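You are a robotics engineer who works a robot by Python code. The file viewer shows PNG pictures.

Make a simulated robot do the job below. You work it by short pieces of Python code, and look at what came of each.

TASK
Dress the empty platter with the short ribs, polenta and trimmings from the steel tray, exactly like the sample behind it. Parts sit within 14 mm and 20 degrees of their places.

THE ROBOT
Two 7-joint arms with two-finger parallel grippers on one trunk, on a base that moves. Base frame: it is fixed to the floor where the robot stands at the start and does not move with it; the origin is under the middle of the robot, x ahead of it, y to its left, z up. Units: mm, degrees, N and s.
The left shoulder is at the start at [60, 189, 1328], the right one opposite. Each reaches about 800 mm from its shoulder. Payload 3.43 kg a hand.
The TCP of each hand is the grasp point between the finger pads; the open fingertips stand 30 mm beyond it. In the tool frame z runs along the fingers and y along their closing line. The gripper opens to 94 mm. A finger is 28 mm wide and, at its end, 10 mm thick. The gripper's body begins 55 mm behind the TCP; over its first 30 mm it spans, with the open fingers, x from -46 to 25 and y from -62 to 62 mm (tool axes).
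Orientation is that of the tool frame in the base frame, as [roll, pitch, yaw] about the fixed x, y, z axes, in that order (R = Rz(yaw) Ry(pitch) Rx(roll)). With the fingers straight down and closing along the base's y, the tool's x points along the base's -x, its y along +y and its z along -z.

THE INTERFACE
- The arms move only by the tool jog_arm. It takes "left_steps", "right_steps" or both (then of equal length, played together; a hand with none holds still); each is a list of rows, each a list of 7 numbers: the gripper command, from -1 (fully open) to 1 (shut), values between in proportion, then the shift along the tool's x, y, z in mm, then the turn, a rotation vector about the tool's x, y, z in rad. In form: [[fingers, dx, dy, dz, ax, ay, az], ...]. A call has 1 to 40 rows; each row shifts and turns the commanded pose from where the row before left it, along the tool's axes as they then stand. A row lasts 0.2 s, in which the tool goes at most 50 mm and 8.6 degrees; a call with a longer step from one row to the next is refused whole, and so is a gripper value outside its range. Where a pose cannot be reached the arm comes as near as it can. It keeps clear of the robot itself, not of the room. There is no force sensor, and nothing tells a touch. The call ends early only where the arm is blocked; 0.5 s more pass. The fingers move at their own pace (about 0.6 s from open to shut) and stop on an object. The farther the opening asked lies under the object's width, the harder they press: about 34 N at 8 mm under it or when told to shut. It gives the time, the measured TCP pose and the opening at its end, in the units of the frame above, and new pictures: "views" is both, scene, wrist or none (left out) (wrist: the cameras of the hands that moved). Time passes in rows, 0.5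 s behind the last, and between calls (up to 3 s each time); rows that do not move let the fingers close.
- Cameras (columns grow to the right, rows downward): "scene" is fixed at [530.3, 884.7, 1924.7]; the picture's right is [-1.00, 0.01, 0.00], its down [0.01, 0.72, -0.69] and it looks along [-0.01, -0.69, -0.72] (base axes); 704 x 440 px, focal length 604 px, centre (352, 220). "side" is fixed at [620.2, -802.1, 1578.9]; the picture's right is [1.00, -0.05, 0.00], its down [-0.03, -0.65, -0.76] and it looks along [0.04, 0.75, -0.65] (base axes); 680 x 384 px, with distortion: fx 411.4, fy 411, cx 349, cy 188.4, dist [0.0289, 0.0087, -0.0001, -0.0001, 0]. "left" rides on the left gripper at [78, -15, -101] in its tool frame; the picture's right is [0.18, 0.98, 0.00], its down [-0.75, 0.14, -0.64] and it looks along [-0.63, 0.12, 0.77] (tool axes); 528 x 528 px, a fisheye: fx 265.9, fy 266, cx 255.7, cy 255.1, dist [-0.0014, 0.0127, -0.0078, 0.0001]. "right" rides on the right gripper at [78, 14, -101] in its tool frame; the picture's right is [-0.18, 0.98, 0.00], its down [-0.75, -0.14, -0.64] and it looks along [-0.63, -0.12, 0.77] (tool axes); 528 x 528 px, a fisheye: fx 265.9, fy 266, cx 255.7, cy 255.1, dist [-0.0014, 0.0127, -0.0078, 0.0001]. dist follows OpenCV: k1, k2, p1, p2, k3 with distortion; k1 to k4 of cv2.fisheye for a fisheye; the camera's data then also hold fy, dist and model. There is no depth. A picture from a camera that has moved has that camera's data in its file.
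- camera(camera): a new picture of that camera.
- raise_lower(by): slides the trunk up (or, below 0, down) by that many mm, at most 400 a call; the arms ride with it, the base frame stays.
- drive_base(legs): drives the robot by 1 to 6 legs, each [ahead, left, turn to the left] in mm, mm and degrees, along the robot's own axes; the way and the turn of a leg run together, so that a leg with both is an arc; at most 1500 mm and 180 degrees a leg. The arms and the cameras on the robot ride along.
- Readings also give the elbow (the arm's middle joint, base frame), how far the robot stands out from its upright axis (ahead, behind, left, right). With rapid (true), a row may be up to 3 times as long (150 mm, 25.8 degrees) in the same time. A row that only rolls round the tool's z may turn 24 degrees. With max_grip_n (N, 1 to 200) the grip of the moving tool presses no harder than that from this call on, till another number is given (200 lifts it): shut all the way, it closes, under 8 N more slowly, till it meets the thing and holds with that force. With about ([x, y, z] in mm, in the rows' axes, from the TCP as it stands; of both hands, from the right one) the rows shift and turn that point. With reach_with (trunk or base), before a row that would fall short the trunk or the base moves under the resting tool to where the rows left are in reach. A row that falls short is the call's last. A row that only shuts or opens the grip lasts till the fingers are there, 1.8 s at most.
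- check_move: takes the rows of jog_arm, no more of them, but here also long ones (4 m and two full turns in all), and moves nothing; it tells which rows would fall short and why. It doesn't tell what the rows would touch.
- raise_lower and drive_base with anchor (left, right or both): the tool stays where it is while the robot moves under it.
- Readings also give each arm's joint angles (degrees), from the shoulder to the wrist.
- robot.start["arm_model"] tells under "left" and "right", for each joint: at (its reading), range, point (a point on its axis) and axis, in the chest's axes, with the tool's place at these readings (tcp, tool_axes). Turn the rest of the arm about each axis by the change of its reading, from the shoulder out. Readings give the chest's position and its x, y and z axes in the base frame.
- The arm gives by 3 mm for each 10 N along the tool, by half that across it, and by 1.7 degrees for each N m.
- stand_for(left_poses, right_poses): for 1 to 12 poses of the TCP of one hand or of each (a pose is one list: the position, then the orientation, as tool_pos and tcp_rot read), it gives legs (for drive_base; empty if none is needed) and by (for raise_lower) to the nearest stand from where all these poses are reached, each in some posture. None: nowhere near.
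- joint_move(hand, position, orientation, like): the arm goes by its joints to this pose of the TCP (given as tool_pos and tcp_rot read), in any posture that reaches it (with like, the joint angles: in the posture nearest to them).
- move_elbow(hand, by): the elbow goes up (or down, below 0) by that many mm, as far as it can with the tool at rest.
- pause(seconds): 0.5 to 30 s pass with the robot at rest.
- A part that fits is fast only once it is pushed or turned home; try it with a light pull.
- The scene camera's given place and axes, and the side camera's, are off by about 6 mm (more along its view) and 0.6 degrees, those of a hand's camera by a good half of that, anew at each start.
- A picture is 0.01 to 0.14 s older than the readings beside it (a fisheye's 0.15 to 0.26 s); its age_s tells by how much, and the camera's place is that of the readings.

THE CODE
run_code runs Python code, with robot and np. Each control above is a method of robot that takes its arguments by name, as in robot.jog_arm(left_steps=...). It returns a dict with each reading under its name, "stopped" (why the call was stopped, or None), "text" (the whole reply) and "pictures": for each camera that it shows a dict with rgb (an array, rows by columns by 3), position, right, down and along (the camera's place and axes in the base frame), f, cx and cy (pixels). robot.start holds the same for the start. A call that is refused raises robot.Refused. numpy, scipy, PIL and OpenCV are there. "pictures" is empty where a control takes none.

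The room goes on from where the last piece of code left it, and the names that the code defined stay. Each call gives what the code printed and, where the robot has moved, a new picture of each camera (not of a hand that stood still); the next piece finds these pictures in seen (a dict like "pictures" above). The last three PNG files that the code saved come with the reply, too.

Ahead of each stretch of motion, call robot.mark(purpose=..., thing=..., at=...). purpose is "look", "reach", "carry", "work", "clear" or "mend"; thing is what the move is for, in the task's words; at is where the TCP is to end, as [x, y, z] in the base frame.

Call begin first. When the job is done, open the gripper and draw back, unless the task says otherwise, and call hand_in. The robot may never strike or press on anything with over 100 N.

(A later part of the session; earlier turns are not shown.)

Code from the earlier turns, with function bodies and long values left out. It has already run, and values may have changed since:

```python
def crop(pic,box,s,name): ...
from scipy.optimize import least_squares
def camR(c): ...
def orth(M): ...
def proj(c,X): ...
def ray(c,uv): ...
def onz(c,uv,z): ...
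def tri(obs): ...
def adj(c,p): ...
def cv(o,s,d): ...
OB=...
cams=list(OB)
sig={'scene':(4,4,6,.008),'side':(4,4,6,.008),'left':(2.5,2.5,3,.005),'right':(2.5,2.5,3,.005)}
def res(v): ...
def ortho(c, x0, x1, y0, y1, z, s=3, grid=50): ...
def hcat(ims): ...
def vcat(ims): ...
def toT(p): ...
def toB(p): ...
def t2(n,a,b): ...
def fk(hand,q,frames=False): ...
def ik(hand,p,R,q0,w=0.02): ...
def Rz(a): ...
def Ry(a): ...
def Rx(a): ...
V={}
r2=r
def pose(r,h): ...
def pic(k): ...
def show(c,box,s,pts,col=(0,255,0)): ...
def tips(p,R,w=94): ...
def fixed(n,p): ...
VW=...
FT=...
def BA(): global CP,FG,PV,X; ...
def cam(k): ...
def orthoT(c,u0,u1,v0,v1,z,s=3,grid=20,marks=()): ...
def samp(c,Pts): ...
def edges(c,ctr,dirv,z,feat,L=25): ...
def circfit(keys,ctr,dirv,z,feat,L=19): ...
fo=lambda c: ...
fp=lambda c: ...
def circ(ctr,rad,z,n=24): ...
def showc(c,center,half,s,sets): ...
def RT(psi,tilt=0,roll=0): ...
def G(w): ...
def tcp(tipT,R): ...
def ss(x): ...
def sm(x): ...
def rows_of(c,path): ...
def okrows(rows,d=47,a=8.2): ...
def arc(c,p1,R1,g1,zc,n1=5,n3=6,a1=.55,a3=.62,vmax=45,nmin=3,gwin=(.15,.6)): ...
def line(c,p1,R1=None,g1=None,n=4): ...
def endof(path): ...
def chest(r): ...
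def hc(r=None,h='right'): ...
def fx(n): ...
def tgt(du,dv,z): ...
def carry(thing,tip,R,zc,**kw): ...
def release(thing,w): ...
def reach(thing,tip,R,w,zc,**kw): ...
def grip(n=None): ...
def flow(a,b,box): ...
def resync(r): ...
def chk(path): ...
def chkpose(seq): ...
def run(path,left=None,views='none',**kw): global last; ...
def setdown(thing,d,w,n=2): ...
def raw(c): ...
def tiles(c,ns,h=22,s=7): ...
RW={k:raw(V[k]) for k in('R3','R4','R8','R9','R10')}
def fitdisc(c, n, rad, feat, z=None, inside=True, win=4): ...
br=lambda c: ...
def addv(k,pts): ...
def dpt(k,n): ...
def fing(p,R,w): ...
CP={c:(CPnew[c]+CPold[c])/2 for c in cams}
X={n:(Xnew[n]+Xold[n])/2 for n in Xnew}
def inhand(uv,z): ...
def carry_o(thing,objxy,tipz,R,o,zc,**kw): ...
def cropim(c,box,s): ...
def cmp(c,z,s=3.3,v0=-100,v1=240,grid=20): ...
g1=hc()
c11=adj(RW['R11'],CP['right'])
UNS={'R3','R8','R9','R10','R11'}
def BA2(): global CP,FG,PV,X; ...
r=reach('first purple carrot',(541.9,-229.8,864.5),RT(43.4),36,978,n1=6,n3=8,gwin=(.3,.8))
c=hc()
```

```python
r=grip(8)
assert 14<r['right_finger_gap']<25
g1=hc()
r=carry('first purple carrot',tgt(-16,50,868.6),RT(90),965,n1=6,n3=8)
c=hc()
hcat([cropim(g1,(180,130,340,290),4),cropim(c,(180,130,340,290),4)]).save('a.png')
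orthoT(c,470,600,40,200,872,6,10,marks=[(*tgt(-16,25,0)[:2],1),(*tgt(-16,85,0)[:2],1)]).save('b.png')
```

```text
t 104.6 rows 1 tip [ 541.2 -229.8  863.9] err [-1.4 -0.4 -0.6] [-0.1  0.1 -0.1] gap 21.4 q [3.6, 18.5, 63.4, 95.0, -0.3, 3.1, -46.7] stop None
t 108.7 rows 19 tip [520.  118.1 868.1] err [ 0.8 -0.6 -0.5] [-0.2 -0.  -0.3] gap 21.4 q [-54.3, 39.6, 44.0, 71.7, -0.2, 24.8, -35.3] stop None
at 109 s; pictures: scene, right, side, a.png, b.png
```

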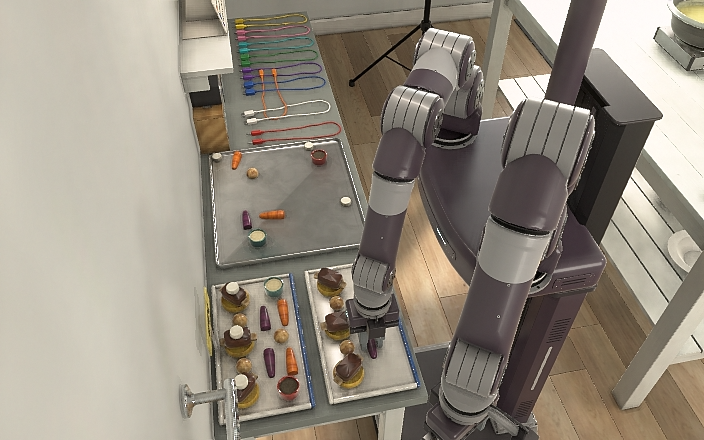

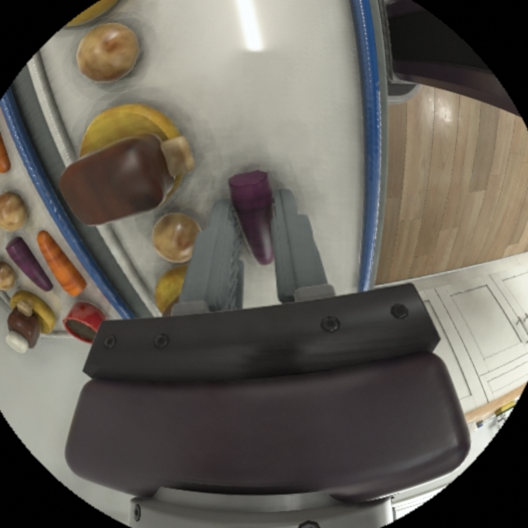

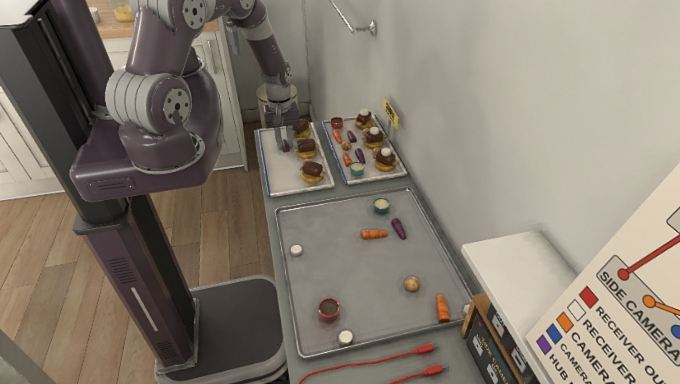

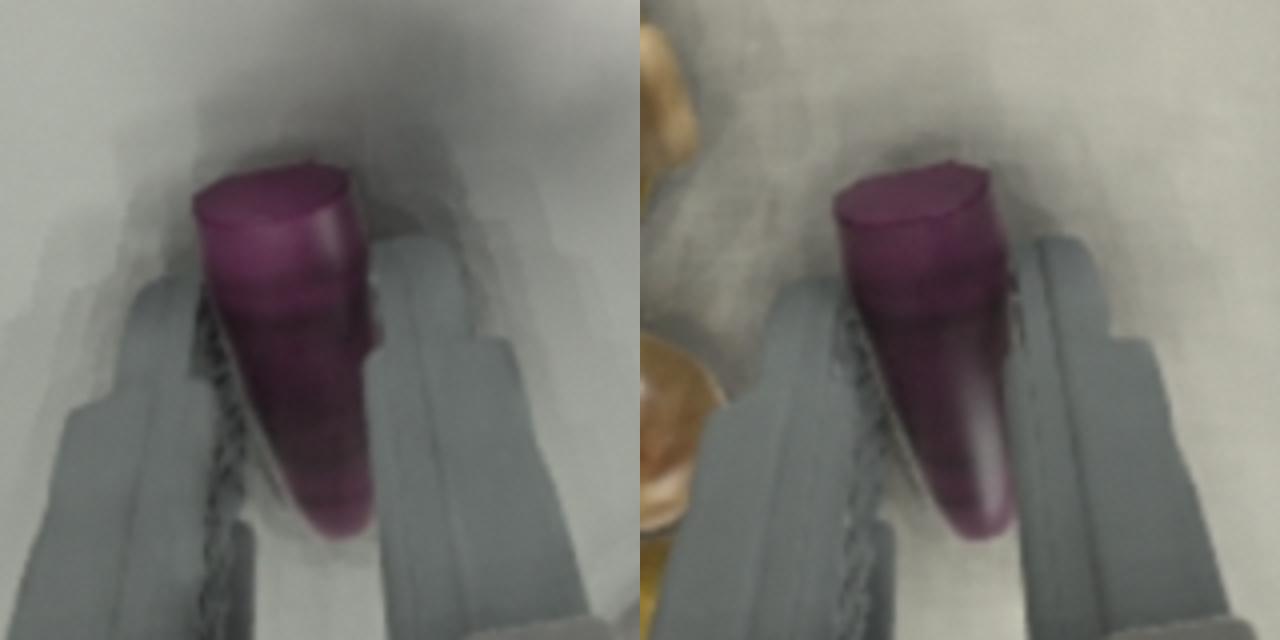

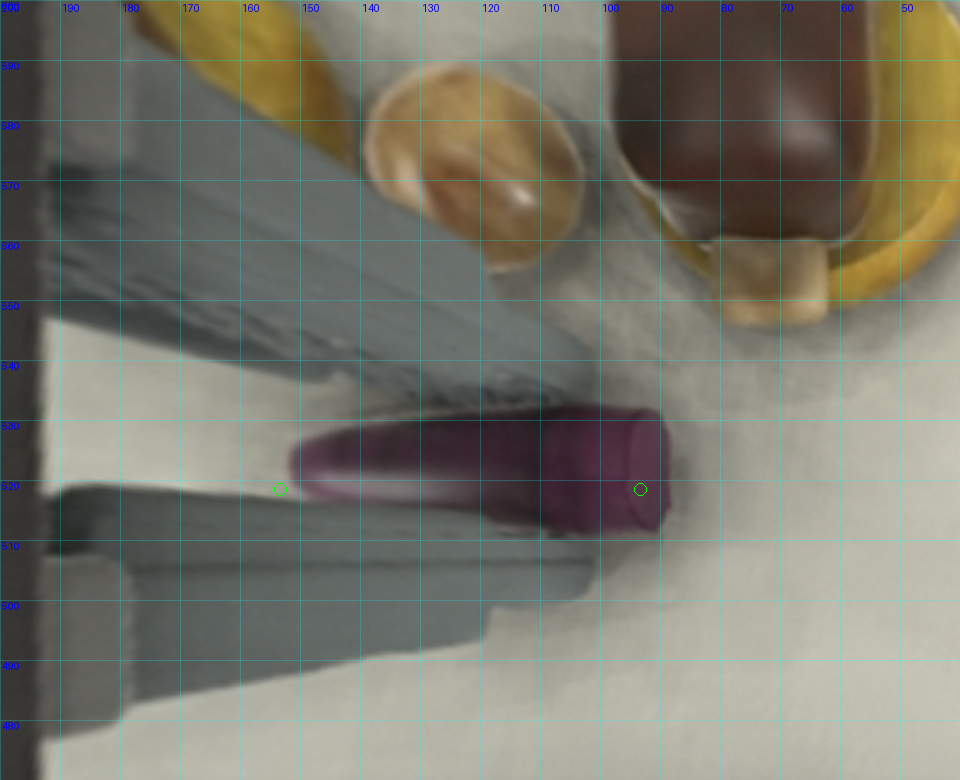

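```python
release('first purple carrot',28)
r=reach('second purple carrot',(735,-280,864.5),RT(90),36,968,n1=6,n3=8,gwin=(.3,.8))
c=hc()
hcat([cropim(c,(180,130,340,290),5),cropim(fx('scene'),(205,265,425,425),4)]).save('a.png')
```

```text
t 109.2 rows 1 tip [519.7 118.4 868.3] err [ 0.5 -0.3 -0.3] [-0.2 -0.  -0.3] gap 27.6 q [-54.3, 39.6, 43.9, 71.6, -0.2, 24.9, -35.2] stop None
t 114.2 rows 23 tip [ 734.9 -280.7  864.6] err [-0.9 -1.3  0.1] [0.2 0.  0.1] gap 35.7 q [8.5, 49.1, 38.1, 59.3, 0.5, 33.5, -99.1] stop None
at 114 s; pictures: scene, right, side, a.png
```

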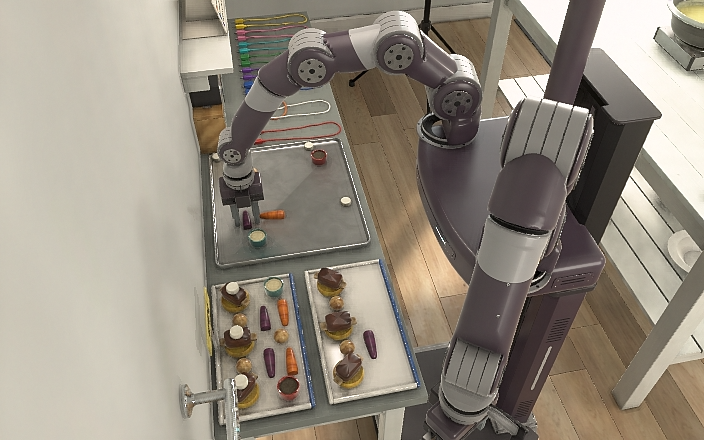

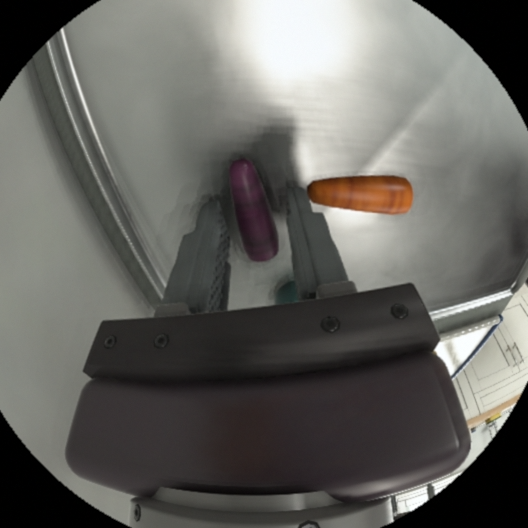

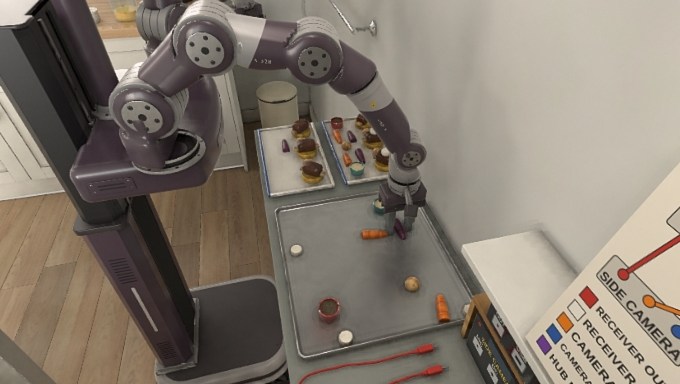

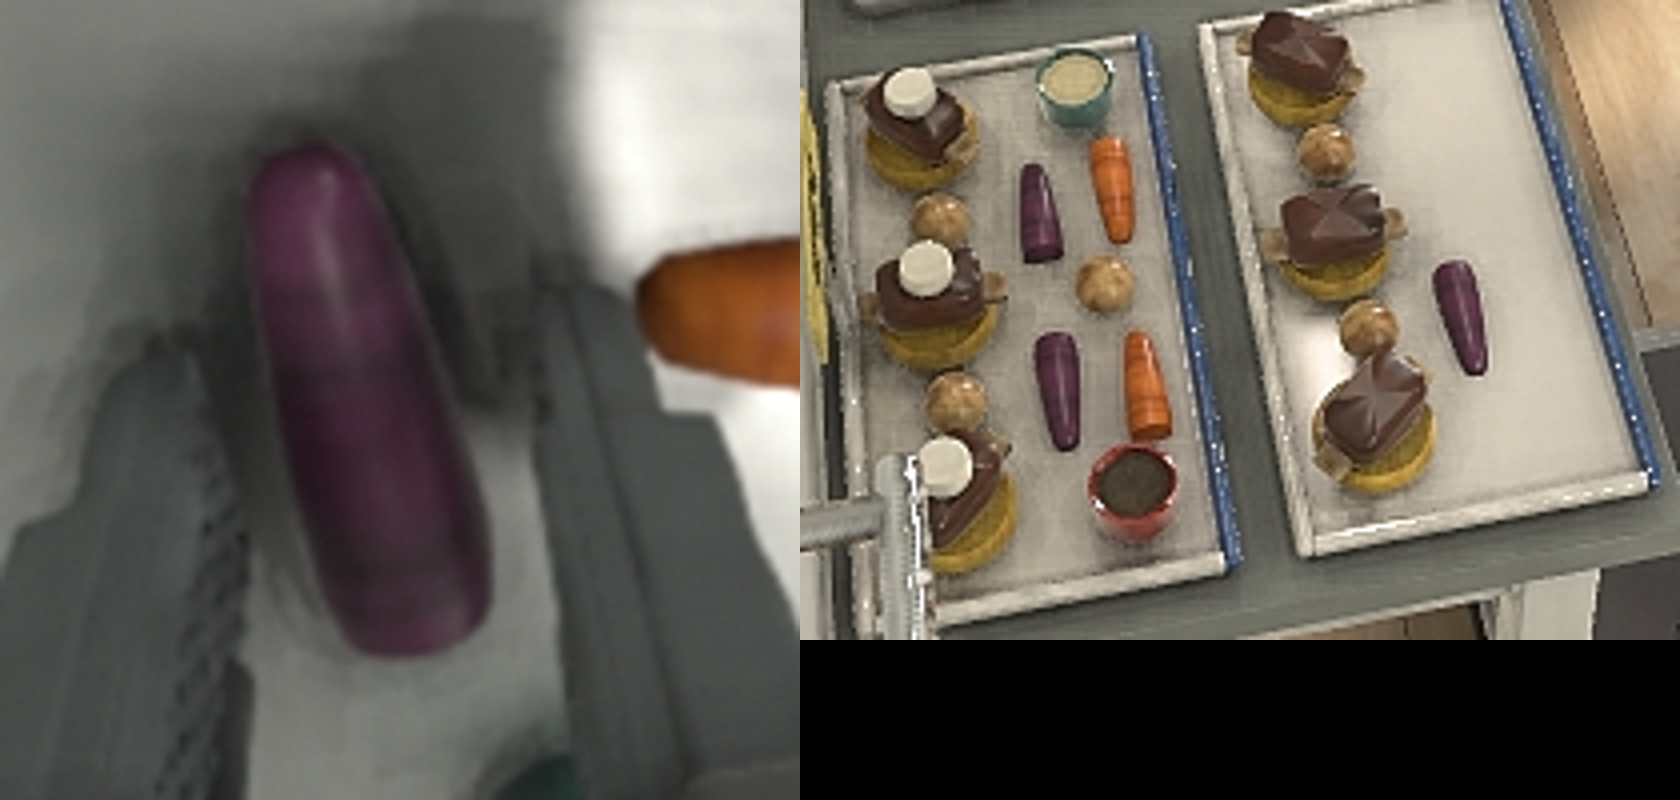

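```python
r=grip()
assert 14<r['right_finger_gap']<25
g1=hc(); V['g_cp1']=g1
r=carry('second purple carrot',tgt(-17,-50,868.6),RT(90),968,n1=6,n3=8)
c=hc()
hcat([orthoT(c,470,600,-60,100,872,5,10,marks=[(*tgt(-16,-25,0)[:2],1),(*tgt(-16,-85,0)[:2],1)]),orthoT(g1,630,760,-330,-240,868,5,10,marks=[(643.5,-282.5),(704,-291.7)])]).save('b.png')
```

```text
t 115.6 rows 1 tip [ 734.3 -280.5  865.1] err [-1.4 -1.   0.6] [0.1 0.2 0.1] gap 21.2 q [8.4, 49.1, 38.0, 59.3, 0.3, 33.7, -98.8] stop None
t 120.0 rows 20 tip [518.3  19.3 868.8] err [0.2 0.4 0.2] [0.1 0.2 0.1] gap 21.2 q [-44.1, 26.1, 56.5, 83.1, 1.0, 14.2, -47.0] stop None
at 120 s; pictures: scene, right, side, b.png
```

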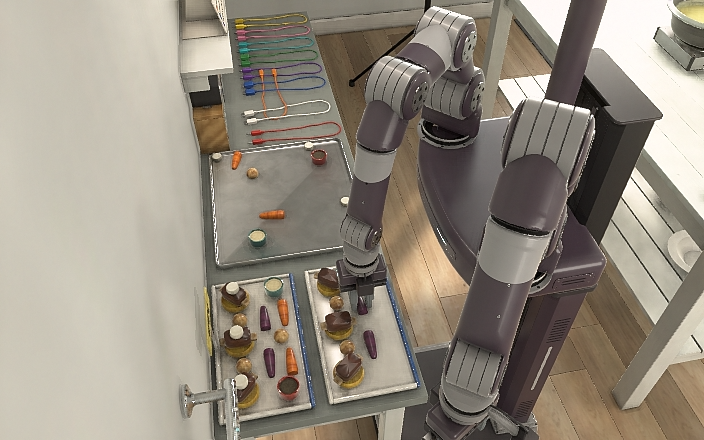

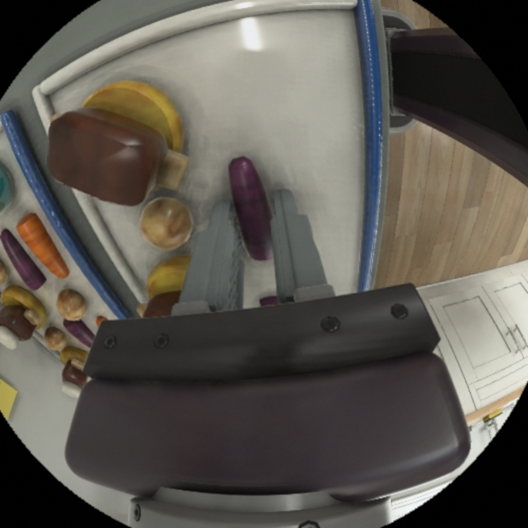

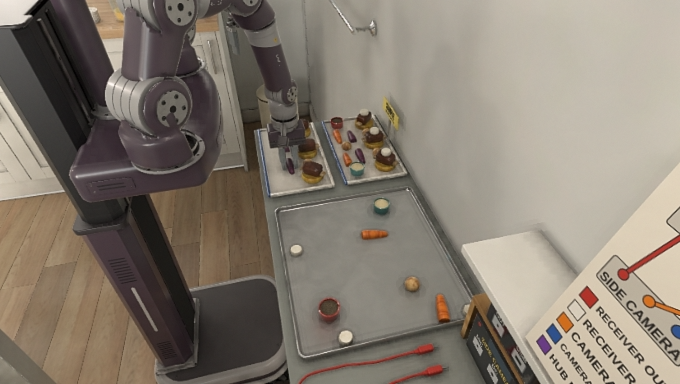

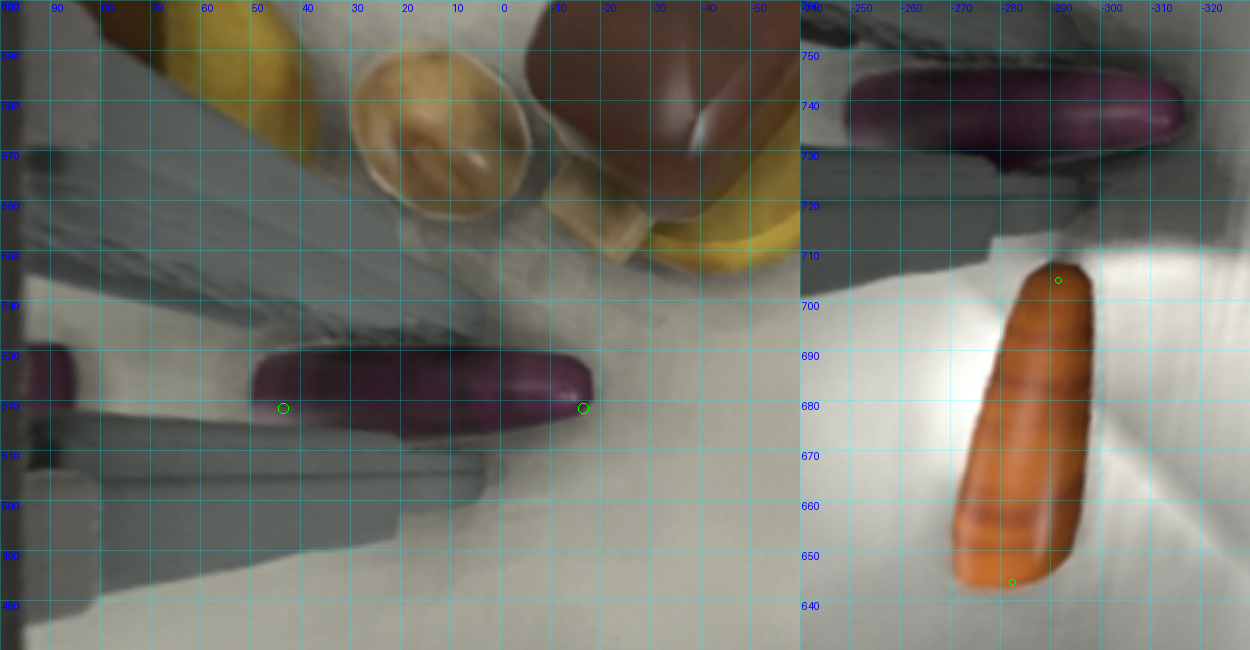

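```python
release('second purple carrot',28)
r=reach('teal ramekin',(714.6,-208.3,871),RT(90),54,968,n1=6,n3=7,gwin=(.3,.8))
c=hc()
orthoT(c,660,770,-260,-150,886,5,10,marks=[(715.1,-208.5,20)]).save('a.png')
```

```text
t 121.0 rows 1 tip [517.6  18.1 868.2] err [-0.5 -0.8 -0.4] [0.1 0.2 0.1] gap 28.4 q [-44.1, 26.1, 56.6, 83.2, 0.9, 14.1, -46.9] stop None
t 124.9 rows 17 tip [ 712.8 -209.7  869.9] err [-2.6 -1.8 -1.1] [-0.1  0.1 -0.3] gap 54.4 q [-0.8, 42.8, 42.3, 65.2, -0.2, 29.6, -88.9] stop None
at 125 s; pictures: scene, right, side, a.png
```

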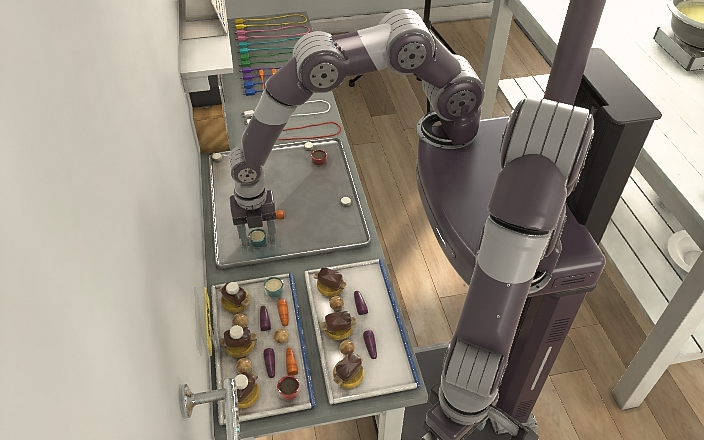

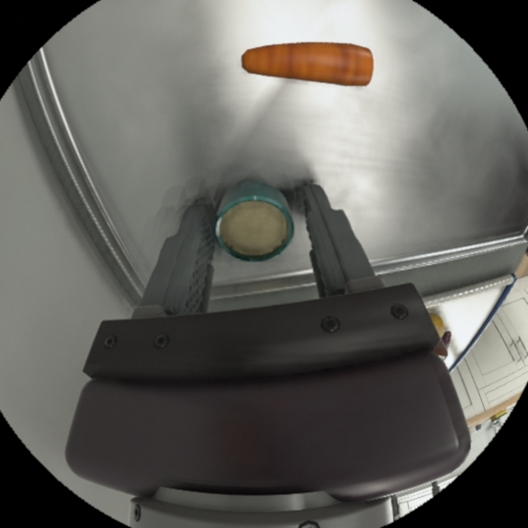

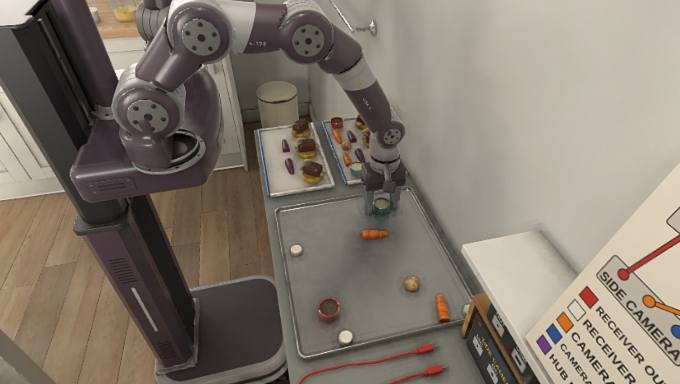

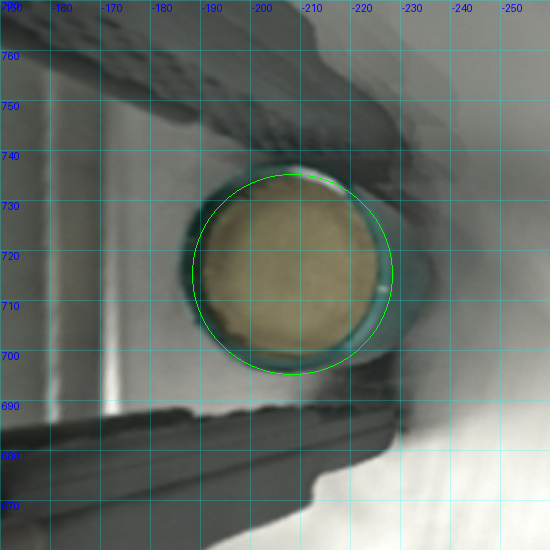

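```python
r=grip(10)
assert 34<r['right_finger_gap']<45
r=carry('teal ramekin',tgt(-46,-124,874.8),RT(90),970,n1=7,n3=8,vmax=38)
c=hc()
orthoT(c,440,560,-110,30,890,5,10,marks=[(*tgt(-45,-122.3,0)[:2],20)]).save('a.png')
```

```text
t 126.4 rows 1 tip [ 715.  -208.2  869.9] err [-0.2 -0.4 -1.1] [-0.1  0.3 -0.3] gap 40.6 q [-0.6, 43.1, 42.1, 64.9, 0.1, 30.1, -89.3] stop None
t 130.5 rows 19 tip [488.1 -56.  875.9] err [-0.9 -0.8  1.1] [-0.1  0.3 -0.3] gap 40.6 q [-37.0, 14.8, 64.8, 95.4, 2.1, 5.1, -54.9] stop None
at 131 s; pictures: scene, right, side, a.png
```

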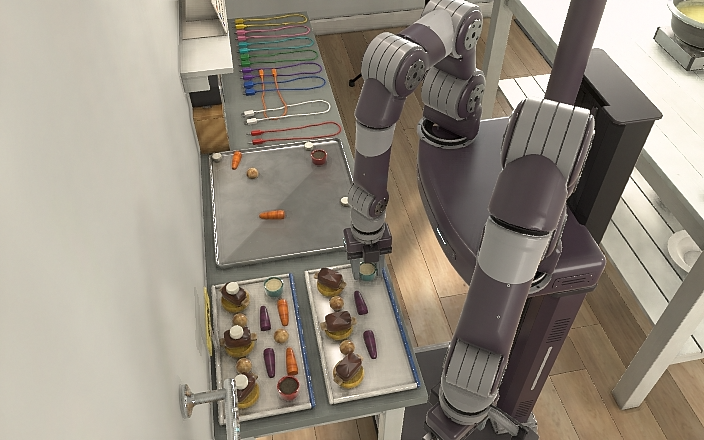

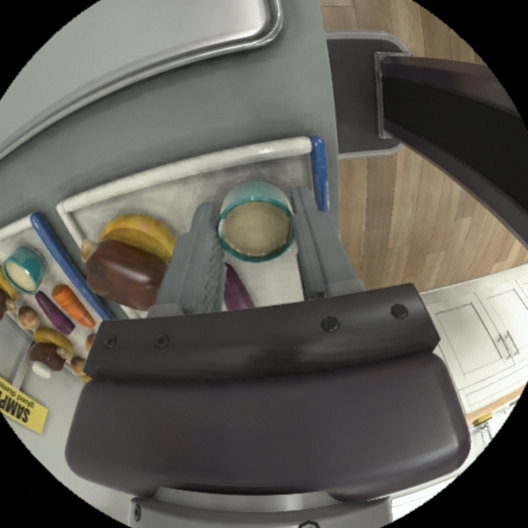

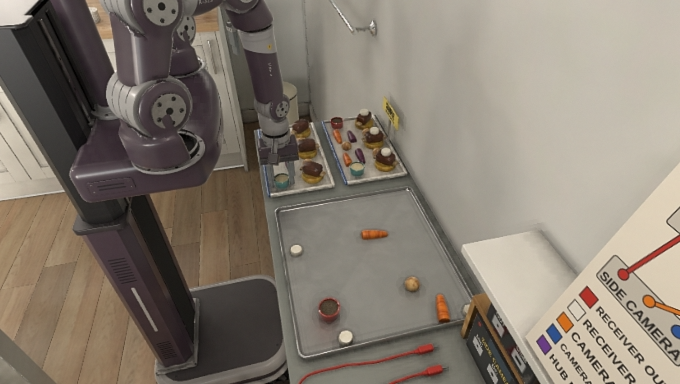

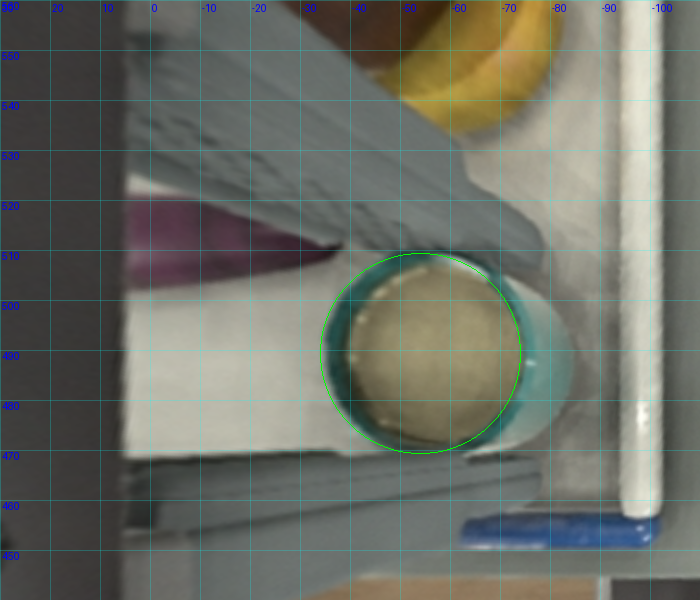

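```python
setdown('teal ramekin',(0,0,-1.3),48,n=1)
r=reach('red ramekin',(526.6,-464.5,871),RT(90),54,968,n1=6,n3=7,gwin=(.3,.8))
c=hc()
orthoT(c,470,590,-560,-410,886,5,10,marks=[(526.9,-464.9,20)]).save('a.png')
```

```text
t 131.4 rows 3 tip [488.7 -55.7 873.1] err [-0.5 -0.4 -0.4] [-0.2 -0.1 -0.3] gap 47.9 q [-37.3, 14.9, 64.9, 95.5, -2.5, 4.5, -50.0] stop None
t 136.5 rows 21 tip [ 525.4 -465.4  870.5] err [-1.9 -1.4 -0.5] [ 0.1  0.1 -0.1] gap 53.6 q [45.6, 29.5, 52.8, 81.0, 0.4, 16.8, -135.9] stop None
at 137 s; pictures: scene, right, side, a.png
```

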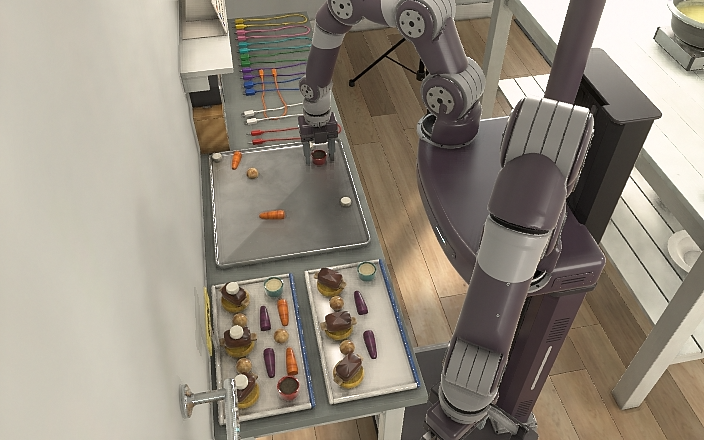

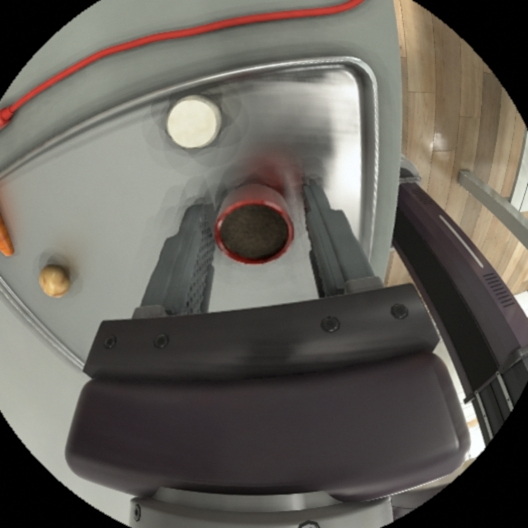

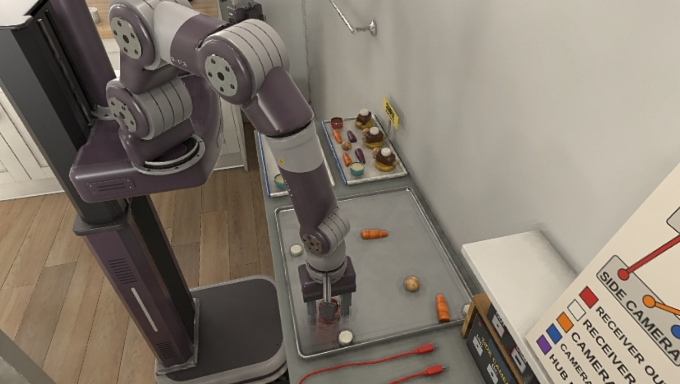

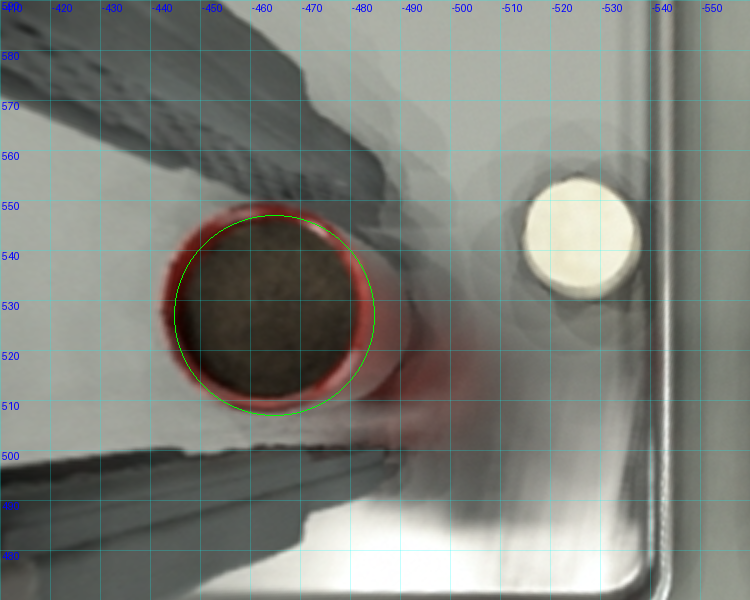

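```python
r=grip()
assert 34<r['right_finger_gap']<45
g1=hc(); V['g_red']=g1
r=carry('red ramekin',tgt(-45.5,120.3,874.2),RT(90),972,n1=7,n3=8,vmax=42)
c=hc()
hcat([orthoT(c,440,560,110,250,890,5,10,marks=[(*tgt(-45,122,0)[:2],20)]),orthoT(g1,490,610,-560,-440,875,5,10,marks=[(545.2,-525.6,12)])]).save('a.png')
```

```text
t 137.9 rows 1 tip [ 525.3 -465.1  870.9] err [-2.  -1.1 -0.1] [0.  0.3 0. ] gap 40.8 q [45.5, 29.5, 52.7, 81.0, 0.0, 17.0, -135.4] stop None
t 144.3 rows 31 tip [489.1 189.2 874.5] err [-0.6  0.1  0.3] [ 0.1  0.  -0.1] gap 40.8 q [-62.6, 47.4, 36.1, 64.2, 0.1, 32.2, -27.5] stop None
at 144 s; pictures: scene, right, side, a.png
```

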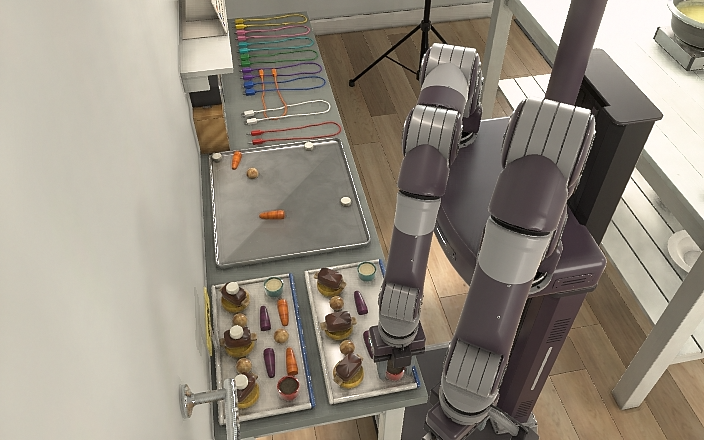

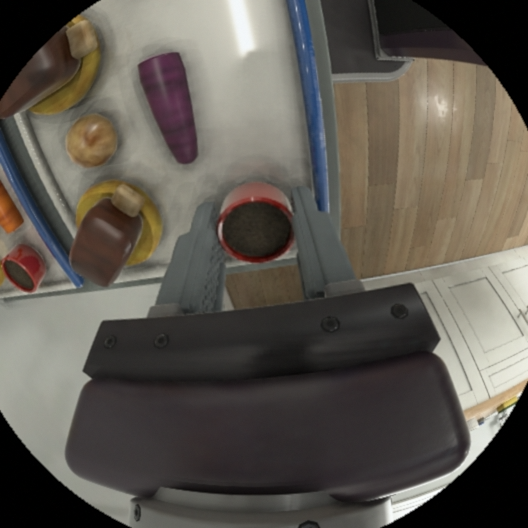

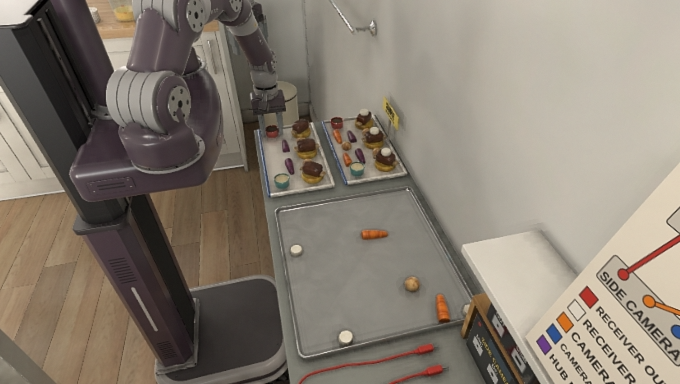

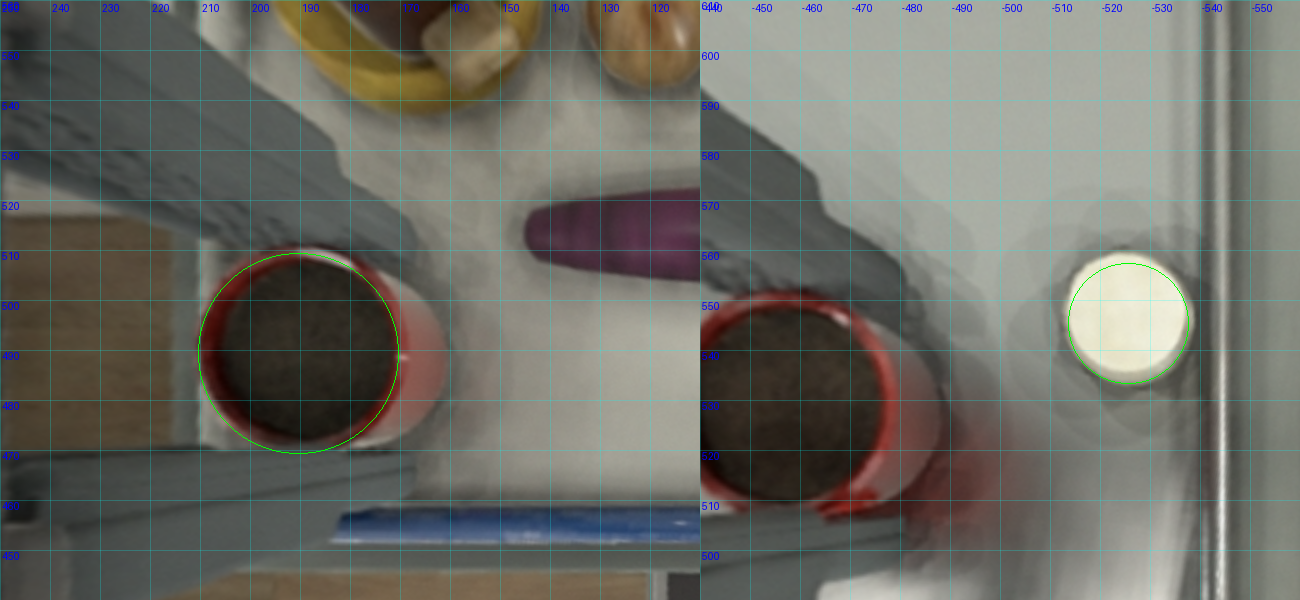

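```python
release('red ramekin',48)
r=reach('last onion',(706.2,-443.6,866.5),RT(80),44,968,n1=6,n3=7,gwin=(.3,.8))
c=hc()
orthoT(c,650,830,-570,-400,872.5,5,10,marks=[(706.5,-444,14.5)]).save('a.png')
```

```text
t 145.5 rows 1 tip [489.2 187.4 872.3] err [-0.5 -1.8 -1.9] [ 0.1  0.  -0.1] gap 47.6 q [-62.5, 47.2, 36.3, 64.5, 0.1, 31.8, -27.6] stop None
t 152.3 rows 28 tip [ 706.5 -442.5  864.6] err [-0.4  0.7 -1.9] [-0.2  0.1 -0.2] gap 44.2 q [28.1, 56.0, 29.7, 57.0, -0.1, 37.3, -107.9] stop None
at 152 s; pictures: scene, right, side, a.png
```

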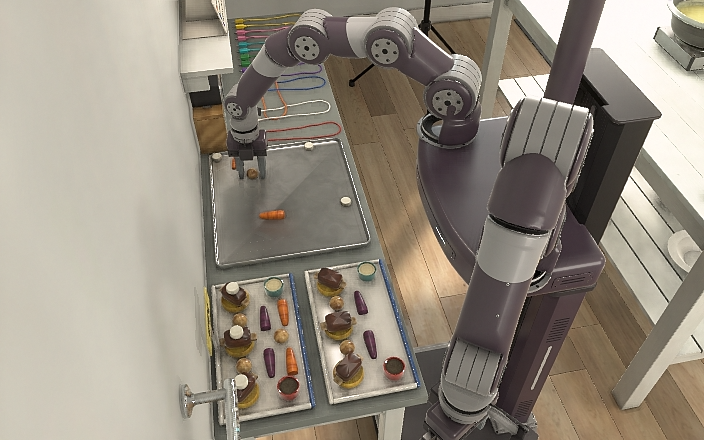

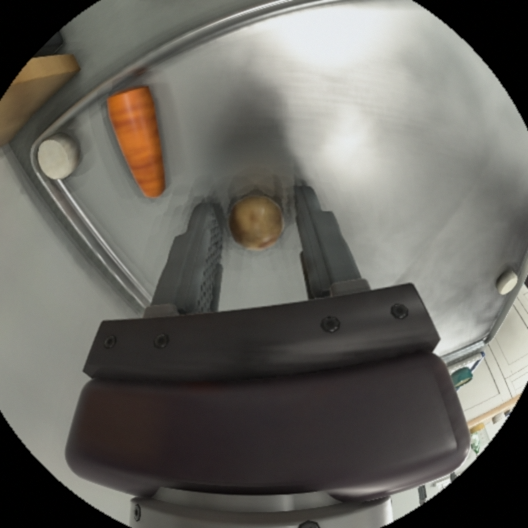

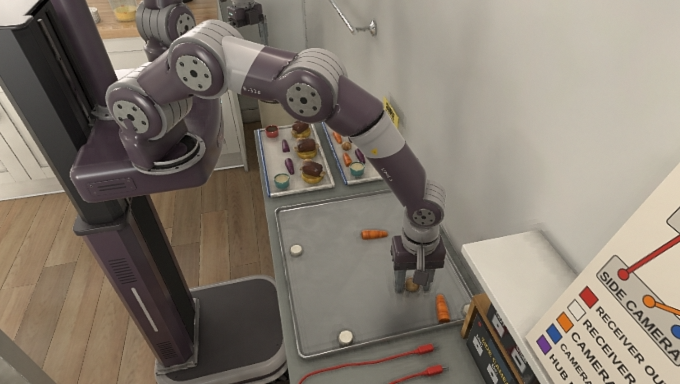

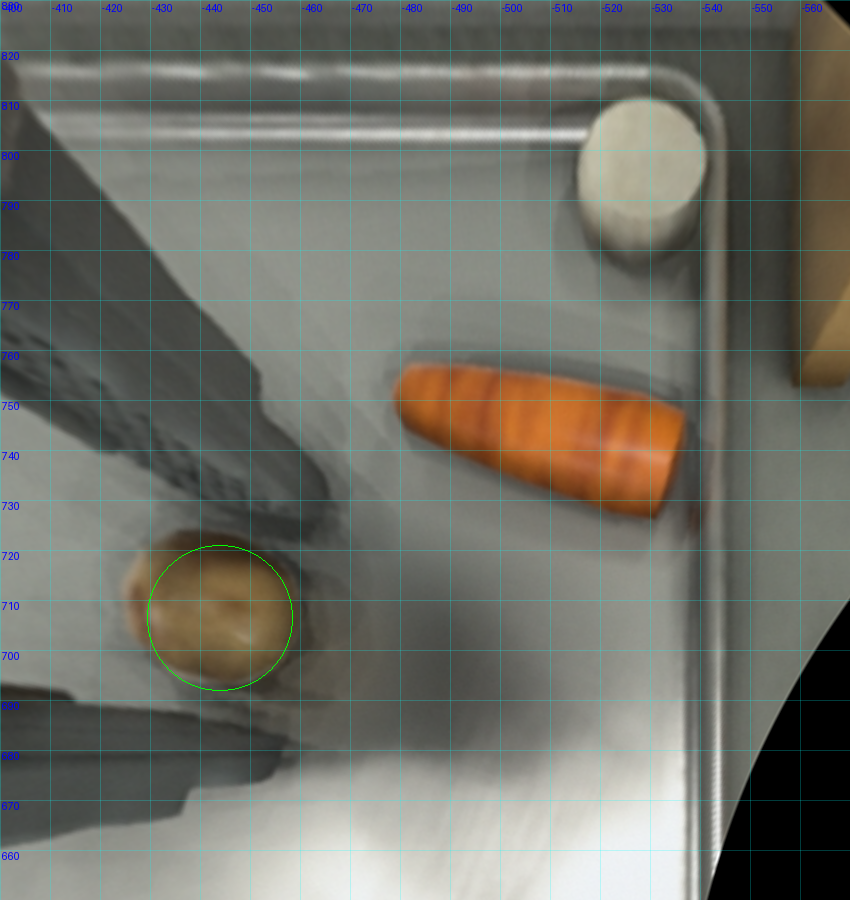

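```python
r=grip(8)
assert 24<r['right_finger_gap']<33
g1=hc(); V['g_o1']=g1; print(toT(g1['position']))
r=carry('last onion',tgt(-46,-0.7,870.2),RT(85),968,n1=6,n3=8)
c=hc()
orthoT(c,440,600,-40,160,876.3,5,10,marks=[(*tgt(-45.3,0,0)[:2],14.5)]).save('a.png')
hcat([orthoT(g1,720,835,-570,-470,875,7,10,marks=[(794.3,-530,12)]),cropim(g1,(10,100,110,215),7)]).save('b.png')
```

```text
t 154.1 rows 1 tip [ 706.1 -443.7  864.9] err [-0.9 -0.5 -1.6] [-0.1  0.1 -0.3] gap 30.0 q [28.2, 54.7, 32.8, 54.5, -0.1, 37.9, -107.9] stop None
[ 681.7 -518.2  996. ]
t 159.8 rows 26 tip [488.4  67.8 869.2] err [-0.7 -0.3 -1. ] [-0.   0.3  0.1] gap 30.0 q [-53.4, 29.1, 53.4, 80.8, 0.6, 16.7, -32.4] stop None
at 160 s; pictures: scene, right, side, a.png, b.png
```

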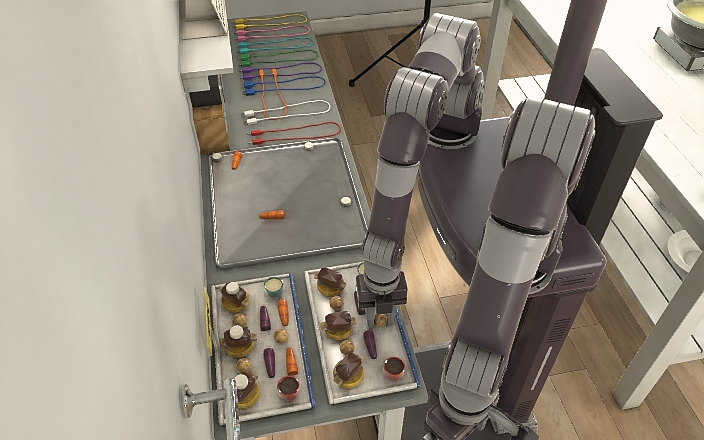

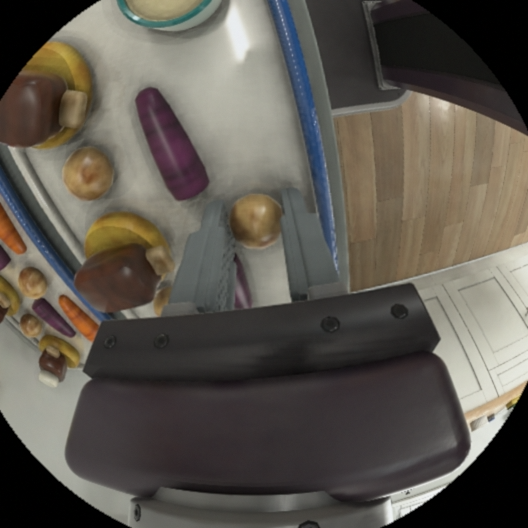

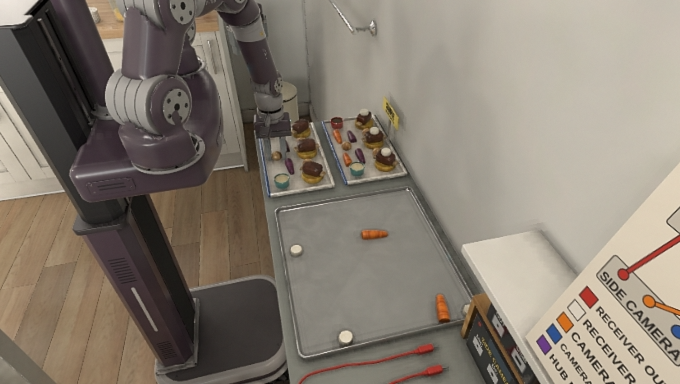

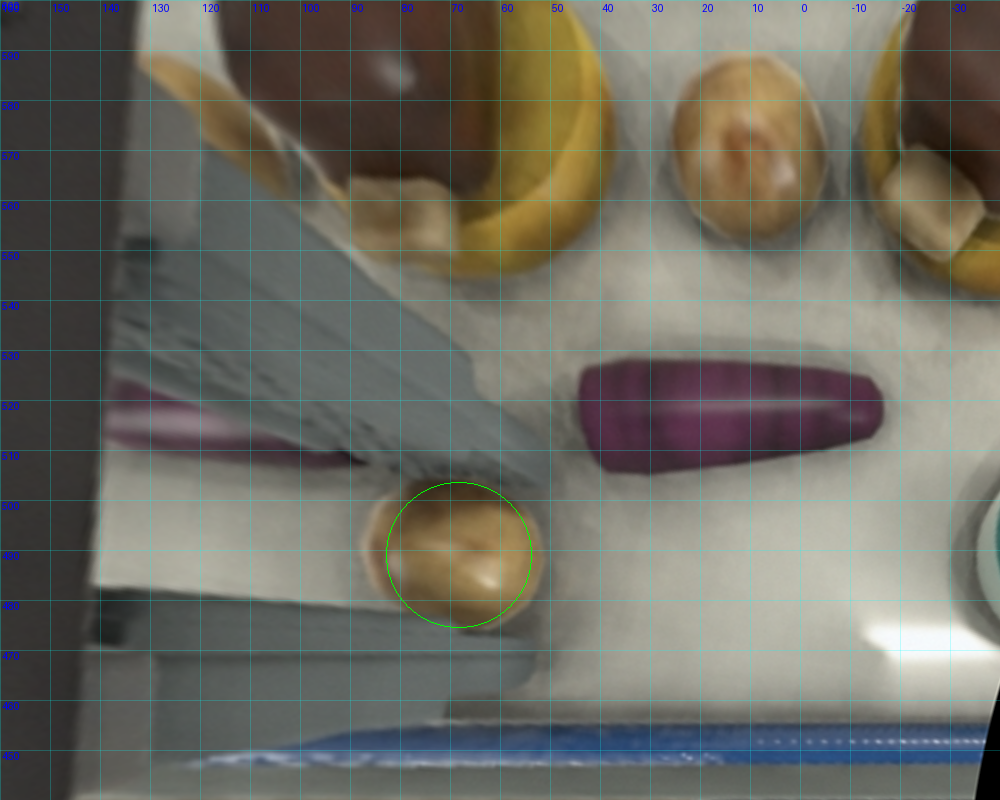

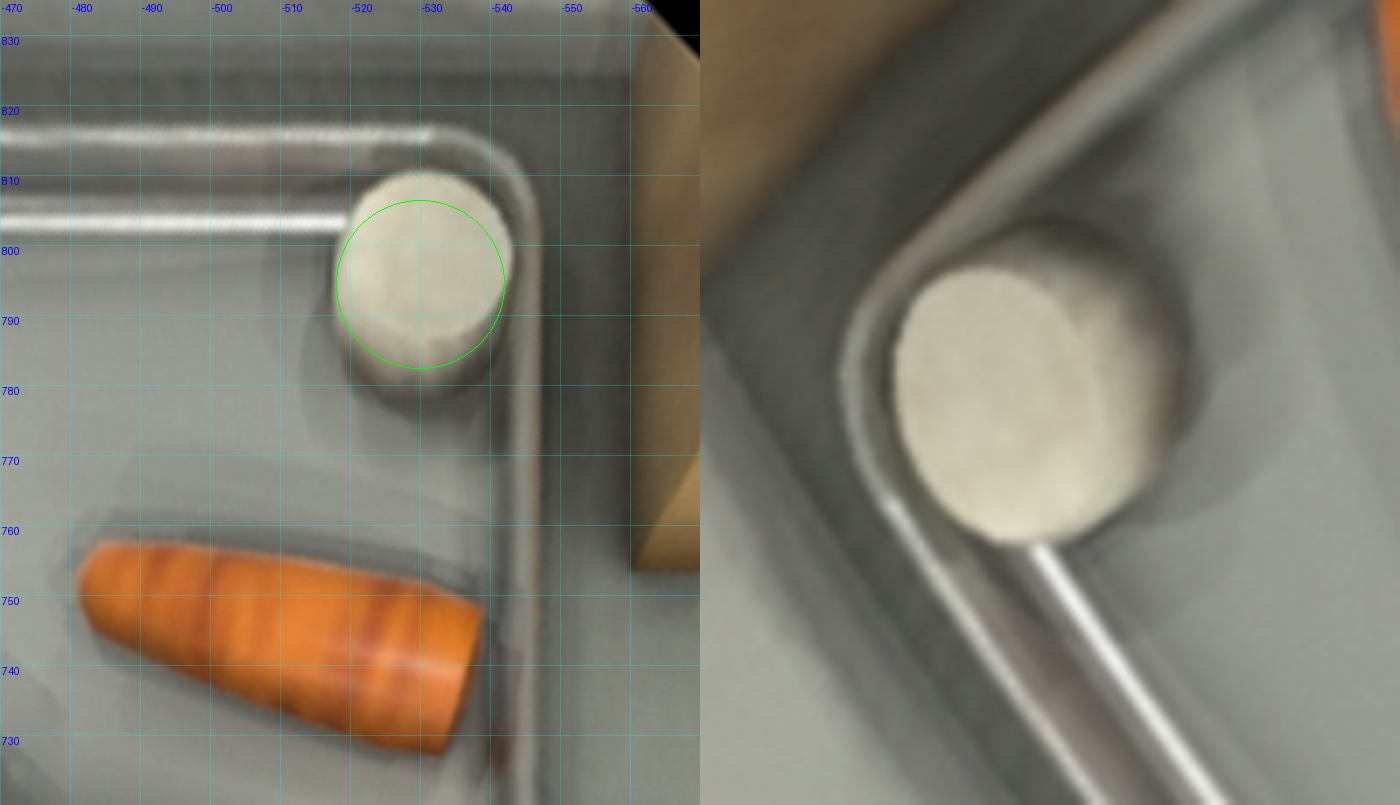

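```python
release('last onion',38)
r=reach('first white disc',(545.8,-521,865),RT(90),40,968,n1=6,n3=8,gwin=(.3,.8))
c=hc(); sc=fx('scene'); sd=fx('side')
orthoT(c,500,590,-570,-480,875,6,10,marks=[(545.2,-525.6,12)]).save('a.png')
mk=[(*tgt(39.7,dv,0)[:2],12) for dv in(-110.5,-0.5,109.3)]
vcat([orthoT(sc,530,630,-100,240,905.5,4,20,mk),orthoT(sd,530,630,-100,240,905.5,4,20,mk),orthoT(sc,735,835,-100,240,905.5,4,20,[(m[0]+204.9,m[1]-.3,12) for m in mk])]).save('b.png')
```

```text
t 161.0 rows 1 tip [487.7  67.1 869.5] err [-1.3 -1.  -0.7] [-0.1  0.3  0.1] gap 37.8 q [-53.3, 29.0, 53.5, 80.9, 0.6, 16.7, -32.5] stop None
t 167.9 rows 27 tip [ 546.2 -521.2  864.2] err [-0.4 -0.9 -0.8] [0.2 0.1 0.2] gap 41.6 q [49.1, 39.3, 45.8, 70.0, 0.2, 25.1, -139.5] stop None
at 168 s; pictures: scene, right, side, a.png, b.png
```

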